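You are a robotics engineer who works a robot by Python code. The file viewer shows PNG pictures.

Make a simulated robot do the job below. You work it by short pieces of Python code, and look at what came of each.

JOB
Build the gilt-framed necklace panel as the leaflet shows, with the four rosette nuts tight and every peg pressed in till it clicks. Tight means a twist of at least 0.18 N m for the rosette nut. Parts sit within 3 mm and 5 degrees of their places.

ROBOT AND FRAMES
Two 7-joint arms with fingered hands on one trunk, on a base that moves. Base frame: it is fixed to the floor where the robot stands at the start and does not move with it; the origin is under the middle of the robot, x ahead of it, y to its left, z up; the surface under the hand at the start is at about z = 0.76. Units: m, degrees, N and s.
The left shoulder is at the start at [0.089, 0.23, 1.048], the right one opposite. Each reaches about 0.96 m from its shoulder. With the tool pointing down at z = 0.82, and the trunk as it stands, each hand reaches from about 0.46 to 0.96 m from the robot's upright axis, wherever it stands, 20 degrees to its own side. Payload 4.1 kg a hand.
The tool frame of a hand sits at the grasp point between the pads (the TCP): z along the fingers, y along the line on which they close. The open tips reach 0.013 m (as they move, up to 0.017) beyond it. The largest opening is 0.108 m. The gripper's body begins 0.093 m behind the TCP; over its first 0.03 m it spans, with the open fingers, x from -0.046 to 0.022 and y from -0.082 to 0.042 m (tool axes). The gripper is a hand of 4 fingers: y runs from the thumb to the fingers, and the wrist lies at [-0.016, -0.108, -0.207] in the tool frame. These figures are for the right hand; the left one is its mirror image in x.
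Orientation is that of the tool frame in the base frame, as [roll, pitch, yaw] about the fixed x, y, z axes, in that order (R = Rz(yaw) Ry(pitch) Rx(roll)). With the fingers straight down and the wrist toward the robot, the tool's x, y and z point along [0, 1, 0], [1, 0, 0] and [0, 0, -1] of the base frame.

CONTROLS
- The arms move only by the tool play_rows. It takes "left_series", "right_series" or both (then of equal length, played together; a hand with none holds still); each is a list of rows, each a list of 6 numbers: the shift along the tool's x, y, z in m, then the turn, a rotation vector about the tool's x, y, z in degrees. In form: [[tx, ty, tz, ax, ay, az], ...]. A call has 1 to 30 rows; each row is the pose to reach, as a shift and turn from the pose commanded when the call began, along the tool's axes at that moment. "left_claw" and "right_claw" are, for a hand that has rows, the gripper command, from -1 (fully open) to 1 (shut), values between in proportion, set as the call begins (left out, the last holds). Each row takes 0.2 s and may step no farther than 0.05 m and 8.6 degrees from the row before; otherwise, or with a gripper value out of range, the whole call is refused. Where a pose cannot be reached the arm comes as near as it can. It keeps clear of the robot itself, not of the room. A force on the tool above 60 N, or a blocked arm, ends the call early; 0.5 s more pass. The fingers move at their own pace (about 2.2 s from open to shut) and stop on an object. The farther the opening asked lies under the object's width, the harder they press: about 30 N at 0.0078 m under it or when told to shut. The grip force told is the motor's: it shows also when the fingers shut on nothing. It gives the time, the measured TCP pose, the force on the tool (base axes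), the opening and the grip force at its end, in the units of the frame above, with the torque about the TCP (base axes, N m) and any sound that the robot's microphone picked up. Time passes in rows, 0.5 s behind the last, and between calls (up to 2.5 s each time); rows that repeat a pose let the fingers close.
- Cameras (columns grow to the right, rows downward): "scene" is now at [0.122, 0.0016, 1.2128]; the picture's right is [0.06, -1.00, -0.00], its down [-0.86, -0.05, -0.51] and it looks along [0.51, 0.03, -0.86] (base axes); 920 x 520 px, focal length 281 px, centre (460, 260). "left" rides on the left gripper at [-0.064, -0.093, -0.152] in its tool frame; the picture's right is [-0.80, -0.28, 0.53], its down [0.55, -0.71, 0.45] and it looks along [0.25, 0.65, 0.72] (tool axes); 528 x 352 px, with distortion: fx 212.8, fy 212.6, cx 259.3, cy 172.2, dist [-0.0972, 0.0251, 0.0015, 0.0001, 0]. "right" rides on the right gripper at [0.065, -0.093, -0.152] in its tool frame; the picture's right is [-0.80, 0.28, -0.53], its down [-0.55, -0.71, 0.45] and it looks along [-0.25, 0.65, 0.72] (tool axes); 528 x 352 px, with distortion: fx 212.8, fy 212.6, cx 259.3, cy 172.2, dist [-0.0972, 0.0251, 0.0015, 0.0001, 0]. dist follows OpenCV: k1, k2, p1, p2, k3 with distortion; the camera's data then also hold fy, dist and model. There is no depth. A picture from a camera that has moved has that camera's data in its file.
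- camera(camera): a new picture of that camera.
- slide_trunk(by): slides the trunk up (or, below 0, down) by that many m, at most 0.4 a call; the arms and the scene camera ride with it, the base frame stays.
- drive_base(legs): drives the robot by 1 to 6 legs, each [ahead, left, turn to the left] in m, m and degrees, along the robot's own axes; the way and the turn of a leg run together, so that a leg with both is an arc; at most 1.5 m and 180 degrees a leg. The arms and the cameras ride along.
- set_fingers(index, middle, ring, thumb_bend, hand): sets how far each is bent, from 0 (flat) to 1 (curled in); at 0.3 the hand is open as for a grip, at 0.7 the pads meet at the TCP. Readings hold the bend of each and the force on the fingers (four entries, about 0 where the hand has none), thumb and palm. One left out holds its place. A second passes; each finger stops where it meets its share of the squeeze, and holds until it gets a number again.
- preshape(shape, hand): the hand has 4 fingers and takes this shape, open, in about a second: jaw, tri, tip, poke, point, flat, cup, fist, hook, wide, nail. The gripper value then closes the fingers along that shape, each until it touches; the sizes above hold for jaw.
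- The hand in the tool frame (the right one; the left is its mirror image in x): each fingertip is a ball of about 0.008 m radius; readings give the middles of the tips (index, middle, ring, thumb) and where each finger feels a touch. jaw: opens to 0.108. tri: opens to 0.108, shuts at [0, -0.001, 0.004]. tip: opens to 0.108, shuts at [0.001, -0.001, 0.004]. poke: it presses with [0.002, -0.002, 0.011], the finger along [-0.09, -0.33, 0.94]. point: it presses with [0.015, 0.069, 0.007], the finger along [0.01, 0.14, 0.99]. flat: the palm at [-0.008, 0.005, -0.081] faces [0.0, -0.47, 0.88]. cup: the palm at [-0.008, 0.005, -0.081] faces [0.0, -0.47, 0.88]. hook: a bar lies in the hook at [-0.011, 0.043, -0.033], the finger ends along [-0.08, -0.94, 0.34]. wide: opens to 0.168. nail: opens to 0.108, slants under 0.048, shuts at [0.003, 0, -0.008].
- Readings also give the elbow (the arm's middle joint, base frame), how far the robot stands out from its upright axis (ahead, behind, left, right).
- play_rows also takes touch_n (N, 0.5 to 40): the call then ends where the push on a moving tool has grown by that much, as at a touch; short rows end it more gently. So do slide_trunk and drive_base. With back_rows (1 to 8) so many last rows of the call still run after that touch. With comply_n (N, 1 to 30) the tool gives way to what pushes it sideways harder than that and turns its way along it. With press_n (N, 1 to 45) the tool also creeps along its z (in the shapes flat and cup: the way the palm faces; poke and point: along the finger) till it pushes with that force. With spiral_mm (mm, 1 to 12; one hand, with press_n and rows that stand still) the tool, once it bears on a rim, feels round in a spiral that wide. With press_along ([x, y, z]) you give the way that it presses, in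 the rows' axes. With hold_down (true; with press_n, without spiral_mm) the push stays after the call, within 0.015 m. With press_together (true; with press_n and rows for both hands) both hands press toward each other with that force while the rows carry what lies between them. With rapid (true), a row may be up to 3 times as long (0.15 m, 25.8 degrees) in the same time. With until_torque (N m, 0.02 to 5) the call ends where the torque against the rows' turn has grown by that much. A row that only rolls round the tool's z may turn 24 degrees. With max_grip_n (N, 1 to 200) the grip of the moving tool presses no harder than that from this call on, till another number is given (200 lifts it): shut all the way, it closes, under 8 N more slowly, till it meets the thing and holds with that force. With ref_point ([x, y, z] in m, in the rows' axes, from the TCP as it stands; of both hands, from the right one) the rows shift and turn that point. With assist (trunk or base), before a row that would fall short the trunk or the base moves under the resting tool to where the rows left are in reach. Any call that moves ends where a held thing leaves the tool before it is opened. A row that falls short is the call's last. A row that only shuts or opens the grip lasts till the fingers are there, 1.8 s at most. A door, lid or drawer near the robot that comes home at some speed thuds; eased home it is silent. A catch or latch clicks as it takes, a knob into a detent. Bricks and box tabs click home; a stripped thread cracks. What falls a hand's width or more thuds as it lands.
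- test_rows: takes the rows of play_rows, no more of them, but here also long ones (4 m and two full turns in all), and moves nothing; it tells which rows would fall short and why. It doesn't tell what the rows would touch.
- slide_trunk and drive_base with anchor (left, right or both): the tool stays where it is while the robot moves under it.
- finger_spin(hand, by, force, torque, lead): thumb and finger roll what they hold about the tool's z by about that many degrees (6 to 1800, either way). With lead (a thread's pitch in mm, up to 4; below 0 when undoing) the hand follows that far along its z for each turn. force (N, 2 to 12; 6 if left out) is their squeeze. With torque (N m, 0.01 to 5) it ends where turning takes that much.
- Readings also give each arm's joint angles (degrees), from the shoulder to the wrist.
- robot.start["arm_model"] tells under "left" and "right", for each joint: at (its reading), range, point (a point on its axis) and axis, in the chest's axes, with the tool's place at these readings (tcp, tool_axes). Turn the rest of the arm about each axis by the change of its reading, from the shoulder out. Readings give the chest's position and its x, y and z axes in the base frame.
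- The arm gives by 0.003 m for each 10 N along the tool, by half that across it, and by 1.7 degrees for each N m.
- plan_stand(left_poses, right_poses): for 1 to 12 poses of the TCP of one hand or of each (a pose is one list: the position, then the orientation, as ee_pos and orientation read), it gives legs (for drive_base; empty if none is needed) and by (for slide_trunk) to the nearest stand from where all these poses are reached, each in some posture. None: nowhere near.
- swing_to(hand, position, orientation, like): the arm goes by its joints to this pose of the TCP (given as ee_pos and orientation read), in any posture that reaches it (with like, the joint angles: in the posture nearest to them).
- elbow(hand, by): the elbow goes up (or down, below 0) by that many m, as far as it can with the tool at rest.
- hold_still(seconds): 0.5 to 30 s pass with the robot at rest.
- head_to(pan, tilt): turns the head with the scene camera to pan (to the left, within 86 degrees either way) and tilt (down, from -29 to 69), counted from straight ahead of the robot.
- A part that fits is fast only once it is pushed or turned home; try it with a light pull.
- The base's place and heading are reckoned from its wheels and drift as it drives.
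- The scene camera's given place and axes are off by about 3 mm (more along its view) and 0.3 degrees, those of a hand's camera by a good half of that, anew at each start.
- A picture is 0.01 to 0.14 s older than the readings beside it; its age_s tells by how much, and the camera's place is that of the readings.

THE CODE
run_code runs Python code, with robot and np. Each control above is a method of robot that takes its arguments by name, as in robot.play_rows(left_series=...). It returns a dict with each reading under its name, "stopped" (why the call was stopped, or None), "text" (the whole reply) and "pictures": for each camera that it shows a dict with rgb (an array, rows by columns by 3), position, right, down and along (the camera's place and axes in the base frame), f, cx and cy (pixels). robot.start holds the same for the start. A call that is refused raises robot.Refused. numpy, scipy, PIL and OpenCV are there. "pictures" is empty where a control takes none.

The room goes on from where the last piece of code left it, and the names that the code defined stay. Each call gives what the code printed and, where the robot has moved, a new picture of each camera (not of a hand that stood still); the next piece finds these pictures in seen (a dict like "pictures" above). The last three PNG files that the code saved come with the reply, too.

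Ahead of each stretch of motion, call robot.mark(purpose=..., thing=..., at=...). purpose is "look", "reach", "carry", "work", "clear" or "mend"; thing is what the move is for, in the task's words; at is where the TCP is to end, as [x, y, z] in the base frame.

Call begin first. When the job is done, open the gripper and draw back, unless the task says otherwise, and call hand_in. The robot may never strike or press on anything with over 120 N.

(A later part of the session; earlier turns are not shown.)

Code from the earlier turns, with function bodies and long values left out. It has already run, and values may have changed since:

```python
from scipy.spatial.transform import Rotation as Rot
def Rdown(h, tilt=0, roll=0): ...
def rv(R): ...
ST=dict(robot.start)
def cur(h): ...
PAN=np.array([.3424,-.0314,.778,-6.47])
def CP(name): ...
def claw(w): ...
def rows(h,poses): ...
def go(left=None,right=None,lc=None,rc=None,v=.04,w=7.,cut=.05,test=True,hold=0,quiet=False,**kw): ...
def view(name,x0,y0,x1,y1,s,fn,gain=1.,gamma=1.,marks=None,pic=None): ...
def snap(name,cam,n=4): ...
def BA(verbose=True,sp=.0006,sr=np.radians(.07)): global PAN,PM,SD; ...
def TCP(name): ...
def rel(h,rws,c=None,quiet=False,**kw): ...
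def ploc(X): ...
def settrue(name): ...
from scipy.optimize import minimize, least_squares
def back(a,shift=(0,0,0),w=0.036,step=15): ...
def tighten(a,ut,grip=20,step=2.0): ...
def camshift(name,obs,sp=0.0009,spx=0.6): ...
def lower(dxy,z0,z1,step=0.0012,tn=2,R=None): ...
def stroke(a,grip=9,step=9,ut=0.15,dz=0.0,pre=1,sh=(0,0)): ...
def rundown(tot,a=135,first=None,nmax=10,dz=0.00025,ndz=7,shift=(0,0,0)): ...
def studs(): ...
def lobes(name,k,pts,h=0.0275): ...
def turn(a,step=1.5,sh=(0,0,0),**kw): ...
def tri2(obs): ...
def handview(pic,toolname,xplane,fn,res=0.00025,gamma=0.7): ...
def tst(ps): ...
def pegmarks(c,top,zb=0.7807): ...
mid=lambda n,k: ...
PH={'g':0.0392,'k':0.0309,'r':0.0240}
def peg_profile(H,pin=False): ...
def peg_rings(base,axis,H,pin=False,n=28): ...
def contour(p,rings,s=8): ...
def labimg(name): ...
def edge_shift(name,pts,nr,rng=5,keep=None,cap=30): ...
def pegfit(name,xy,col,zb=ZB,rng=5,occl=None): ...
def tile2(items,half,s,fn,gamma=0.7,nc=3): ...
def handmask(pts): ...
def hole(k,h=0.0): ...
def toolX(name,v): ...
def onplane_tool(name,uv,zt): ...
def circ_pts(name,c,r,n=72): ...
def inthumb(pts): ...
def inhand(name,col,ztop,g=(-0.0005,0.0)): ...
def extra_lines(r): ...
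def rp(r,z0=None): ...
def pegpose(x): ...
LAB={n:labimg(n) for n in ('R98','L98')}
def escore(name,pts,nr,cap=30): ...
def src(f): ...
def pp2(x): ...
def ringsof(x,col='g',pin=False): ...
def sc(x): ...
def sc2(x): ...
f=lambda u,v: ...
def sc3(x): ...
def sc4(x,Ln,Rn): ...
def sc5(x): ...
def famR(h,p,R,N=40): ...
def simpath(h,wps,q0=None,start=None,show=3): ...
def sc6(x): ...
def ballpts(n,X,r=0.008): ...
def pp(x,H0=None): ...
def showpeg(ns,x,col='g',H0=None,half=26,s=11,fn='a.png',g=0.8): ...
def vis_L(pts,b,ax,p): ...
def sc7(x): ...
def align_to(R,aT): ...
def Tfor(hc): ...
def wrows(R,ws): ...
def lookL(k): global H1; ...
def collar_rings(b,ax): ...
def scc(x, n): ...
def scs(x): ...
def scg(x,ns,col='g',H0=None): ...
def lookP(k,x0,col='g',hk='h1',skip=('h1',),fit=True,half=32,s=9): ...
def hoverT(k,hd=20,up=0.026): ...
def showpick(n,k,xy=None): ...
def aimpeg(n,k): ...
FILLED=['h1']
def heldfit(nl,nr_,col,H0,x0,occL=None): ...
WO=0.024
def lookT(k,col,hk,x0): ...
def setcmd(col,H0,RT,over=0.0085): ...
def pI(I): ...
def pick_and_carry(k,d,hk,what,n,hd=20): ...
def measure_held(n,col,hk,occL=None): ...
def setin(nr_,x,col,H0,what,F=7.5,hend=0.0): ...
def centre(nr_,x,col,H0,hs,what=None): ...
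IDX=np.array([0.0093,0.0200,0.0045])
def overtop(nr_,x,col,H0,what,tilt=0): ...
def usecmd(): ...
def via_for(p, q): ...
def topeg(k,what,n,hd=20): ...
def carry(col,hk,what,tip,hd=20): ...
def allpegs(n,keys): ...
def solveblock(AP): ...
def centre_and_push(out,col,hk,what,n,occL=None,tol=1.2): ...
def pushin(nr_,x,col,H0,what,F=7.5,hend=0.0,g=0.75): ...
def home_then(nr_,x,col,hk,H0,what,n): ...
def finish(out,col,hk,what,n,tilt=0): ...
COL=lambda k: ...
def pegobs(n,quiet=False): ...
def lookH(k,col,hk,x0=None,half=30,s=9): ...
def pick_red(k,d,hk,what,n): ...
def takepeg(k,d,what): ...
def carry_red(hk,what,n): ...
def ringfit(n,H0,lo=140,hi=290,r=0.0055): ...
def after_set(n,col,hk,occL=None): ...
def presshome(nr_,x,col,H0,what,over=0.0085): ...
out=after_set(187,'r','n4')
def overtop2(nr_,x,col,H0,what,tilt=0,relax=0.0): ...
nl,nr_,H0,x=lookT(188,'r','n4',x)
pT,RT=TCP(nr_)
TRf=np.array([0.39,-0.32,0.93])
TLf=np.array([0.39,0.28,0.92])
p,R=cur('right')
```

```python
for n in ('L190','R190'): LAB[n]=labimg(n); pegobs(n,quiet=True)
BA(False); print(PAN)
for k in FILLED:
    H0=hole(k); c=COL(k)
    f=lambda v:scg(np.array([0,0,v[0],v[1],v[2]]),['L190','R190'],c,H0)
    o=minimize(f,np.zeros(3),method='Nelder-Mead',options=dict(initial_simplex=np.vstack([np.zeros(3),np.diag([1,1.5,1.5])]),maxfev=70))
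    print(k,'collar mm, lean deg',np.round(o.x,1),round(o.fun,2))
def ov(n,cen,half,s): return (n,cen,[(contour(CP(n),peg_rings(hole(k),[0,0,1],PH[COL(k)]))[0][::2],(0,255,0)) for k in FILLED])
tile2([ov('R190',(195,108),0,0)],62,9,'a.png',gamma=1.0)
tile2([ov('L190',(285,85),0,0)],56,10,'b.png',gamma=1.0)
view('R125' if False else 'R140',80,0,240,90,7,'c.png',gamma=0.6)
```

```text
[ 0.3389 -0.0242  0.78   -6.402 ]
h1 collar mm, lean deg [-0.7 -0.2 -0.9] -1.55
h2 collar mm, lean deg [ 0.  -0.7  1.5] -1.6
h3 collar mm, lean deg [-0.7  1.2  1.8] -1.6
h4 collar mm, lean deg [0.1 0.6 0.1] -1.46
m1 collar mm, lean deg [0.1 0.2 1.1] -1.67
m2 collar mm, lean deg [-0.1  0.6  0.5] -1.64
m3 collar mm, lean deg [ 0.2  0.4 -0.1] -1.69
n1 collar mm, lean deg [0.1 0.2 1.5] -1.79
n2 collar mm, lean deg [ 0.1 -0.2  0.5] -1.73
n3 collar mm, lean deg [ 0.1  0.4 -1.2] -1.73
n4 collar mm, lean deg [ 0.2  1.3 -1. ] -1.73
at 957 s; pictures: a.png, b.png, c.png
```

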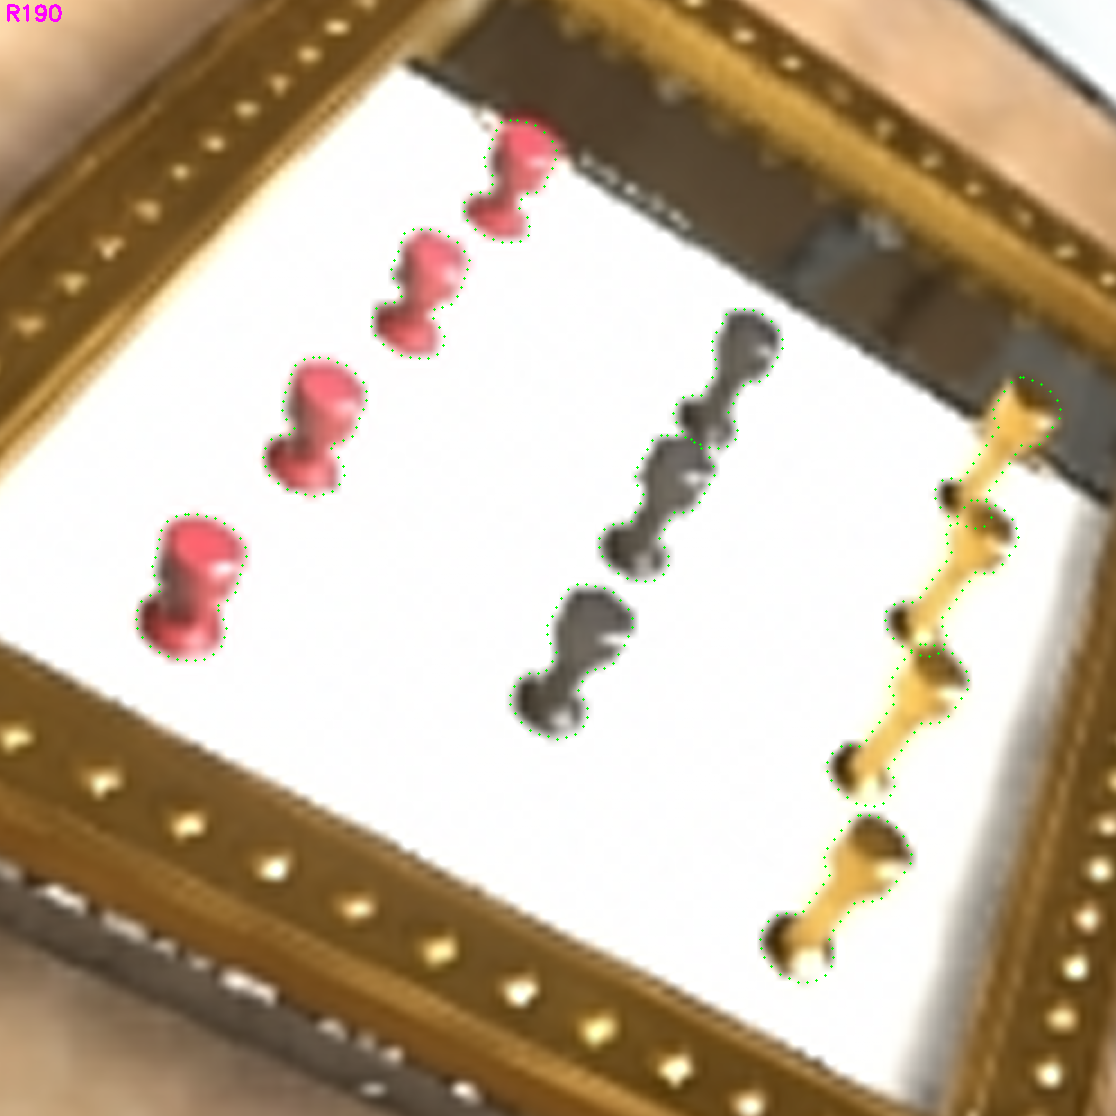

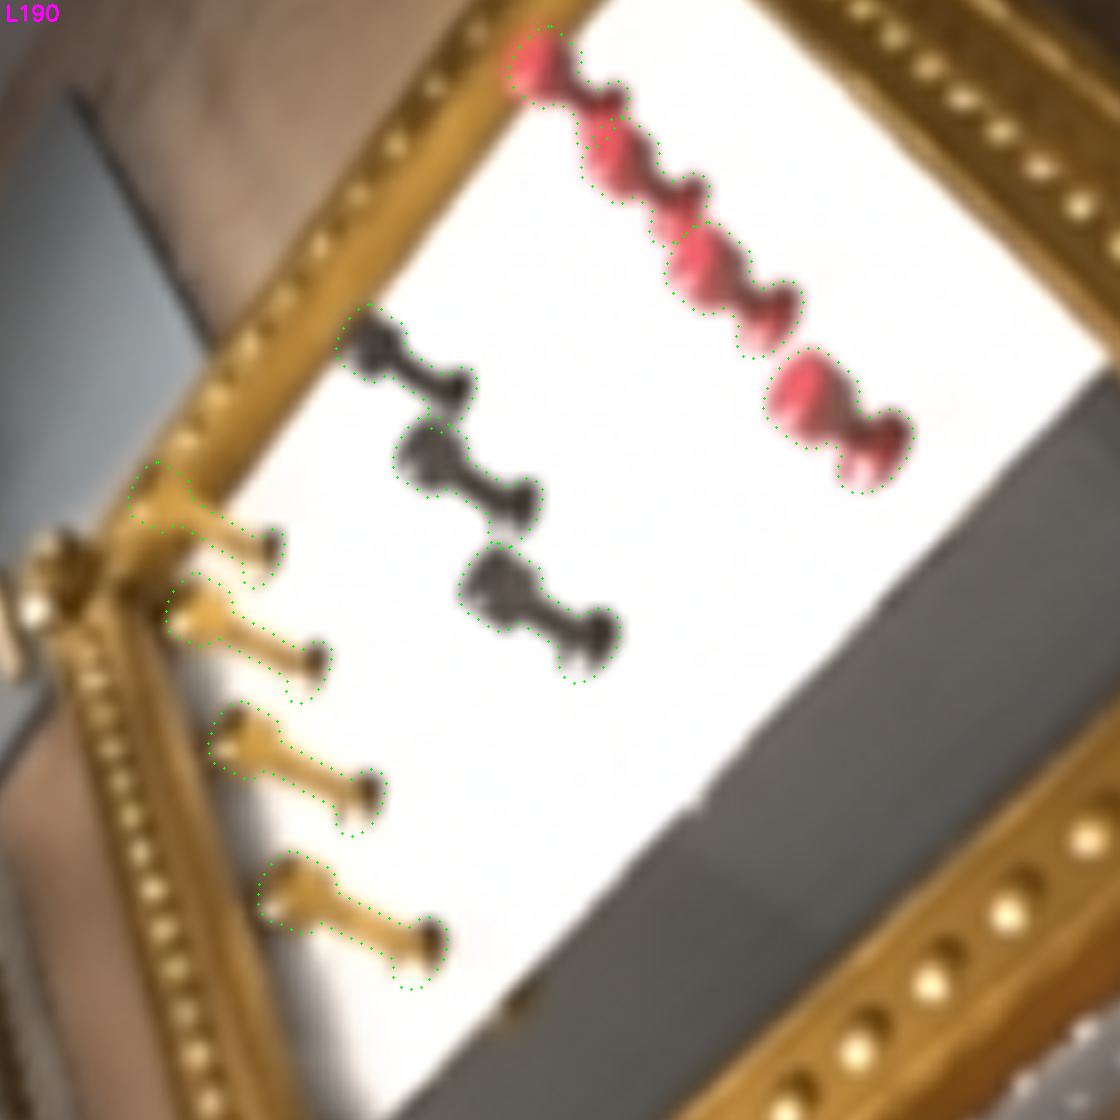

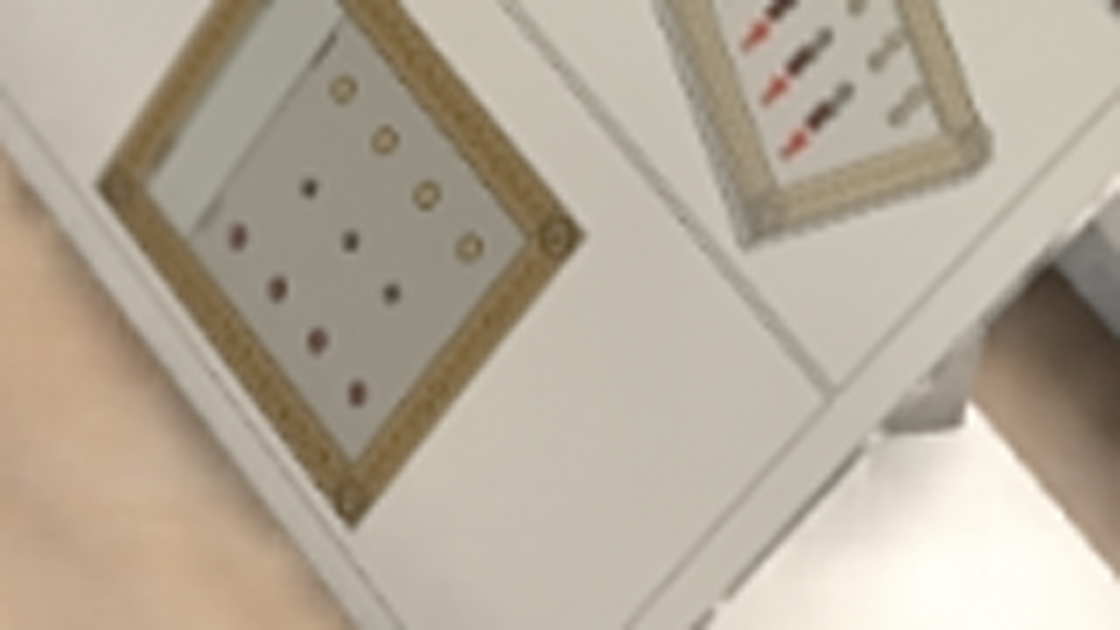

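Request:
hand_in()

```text
Handed in.
```

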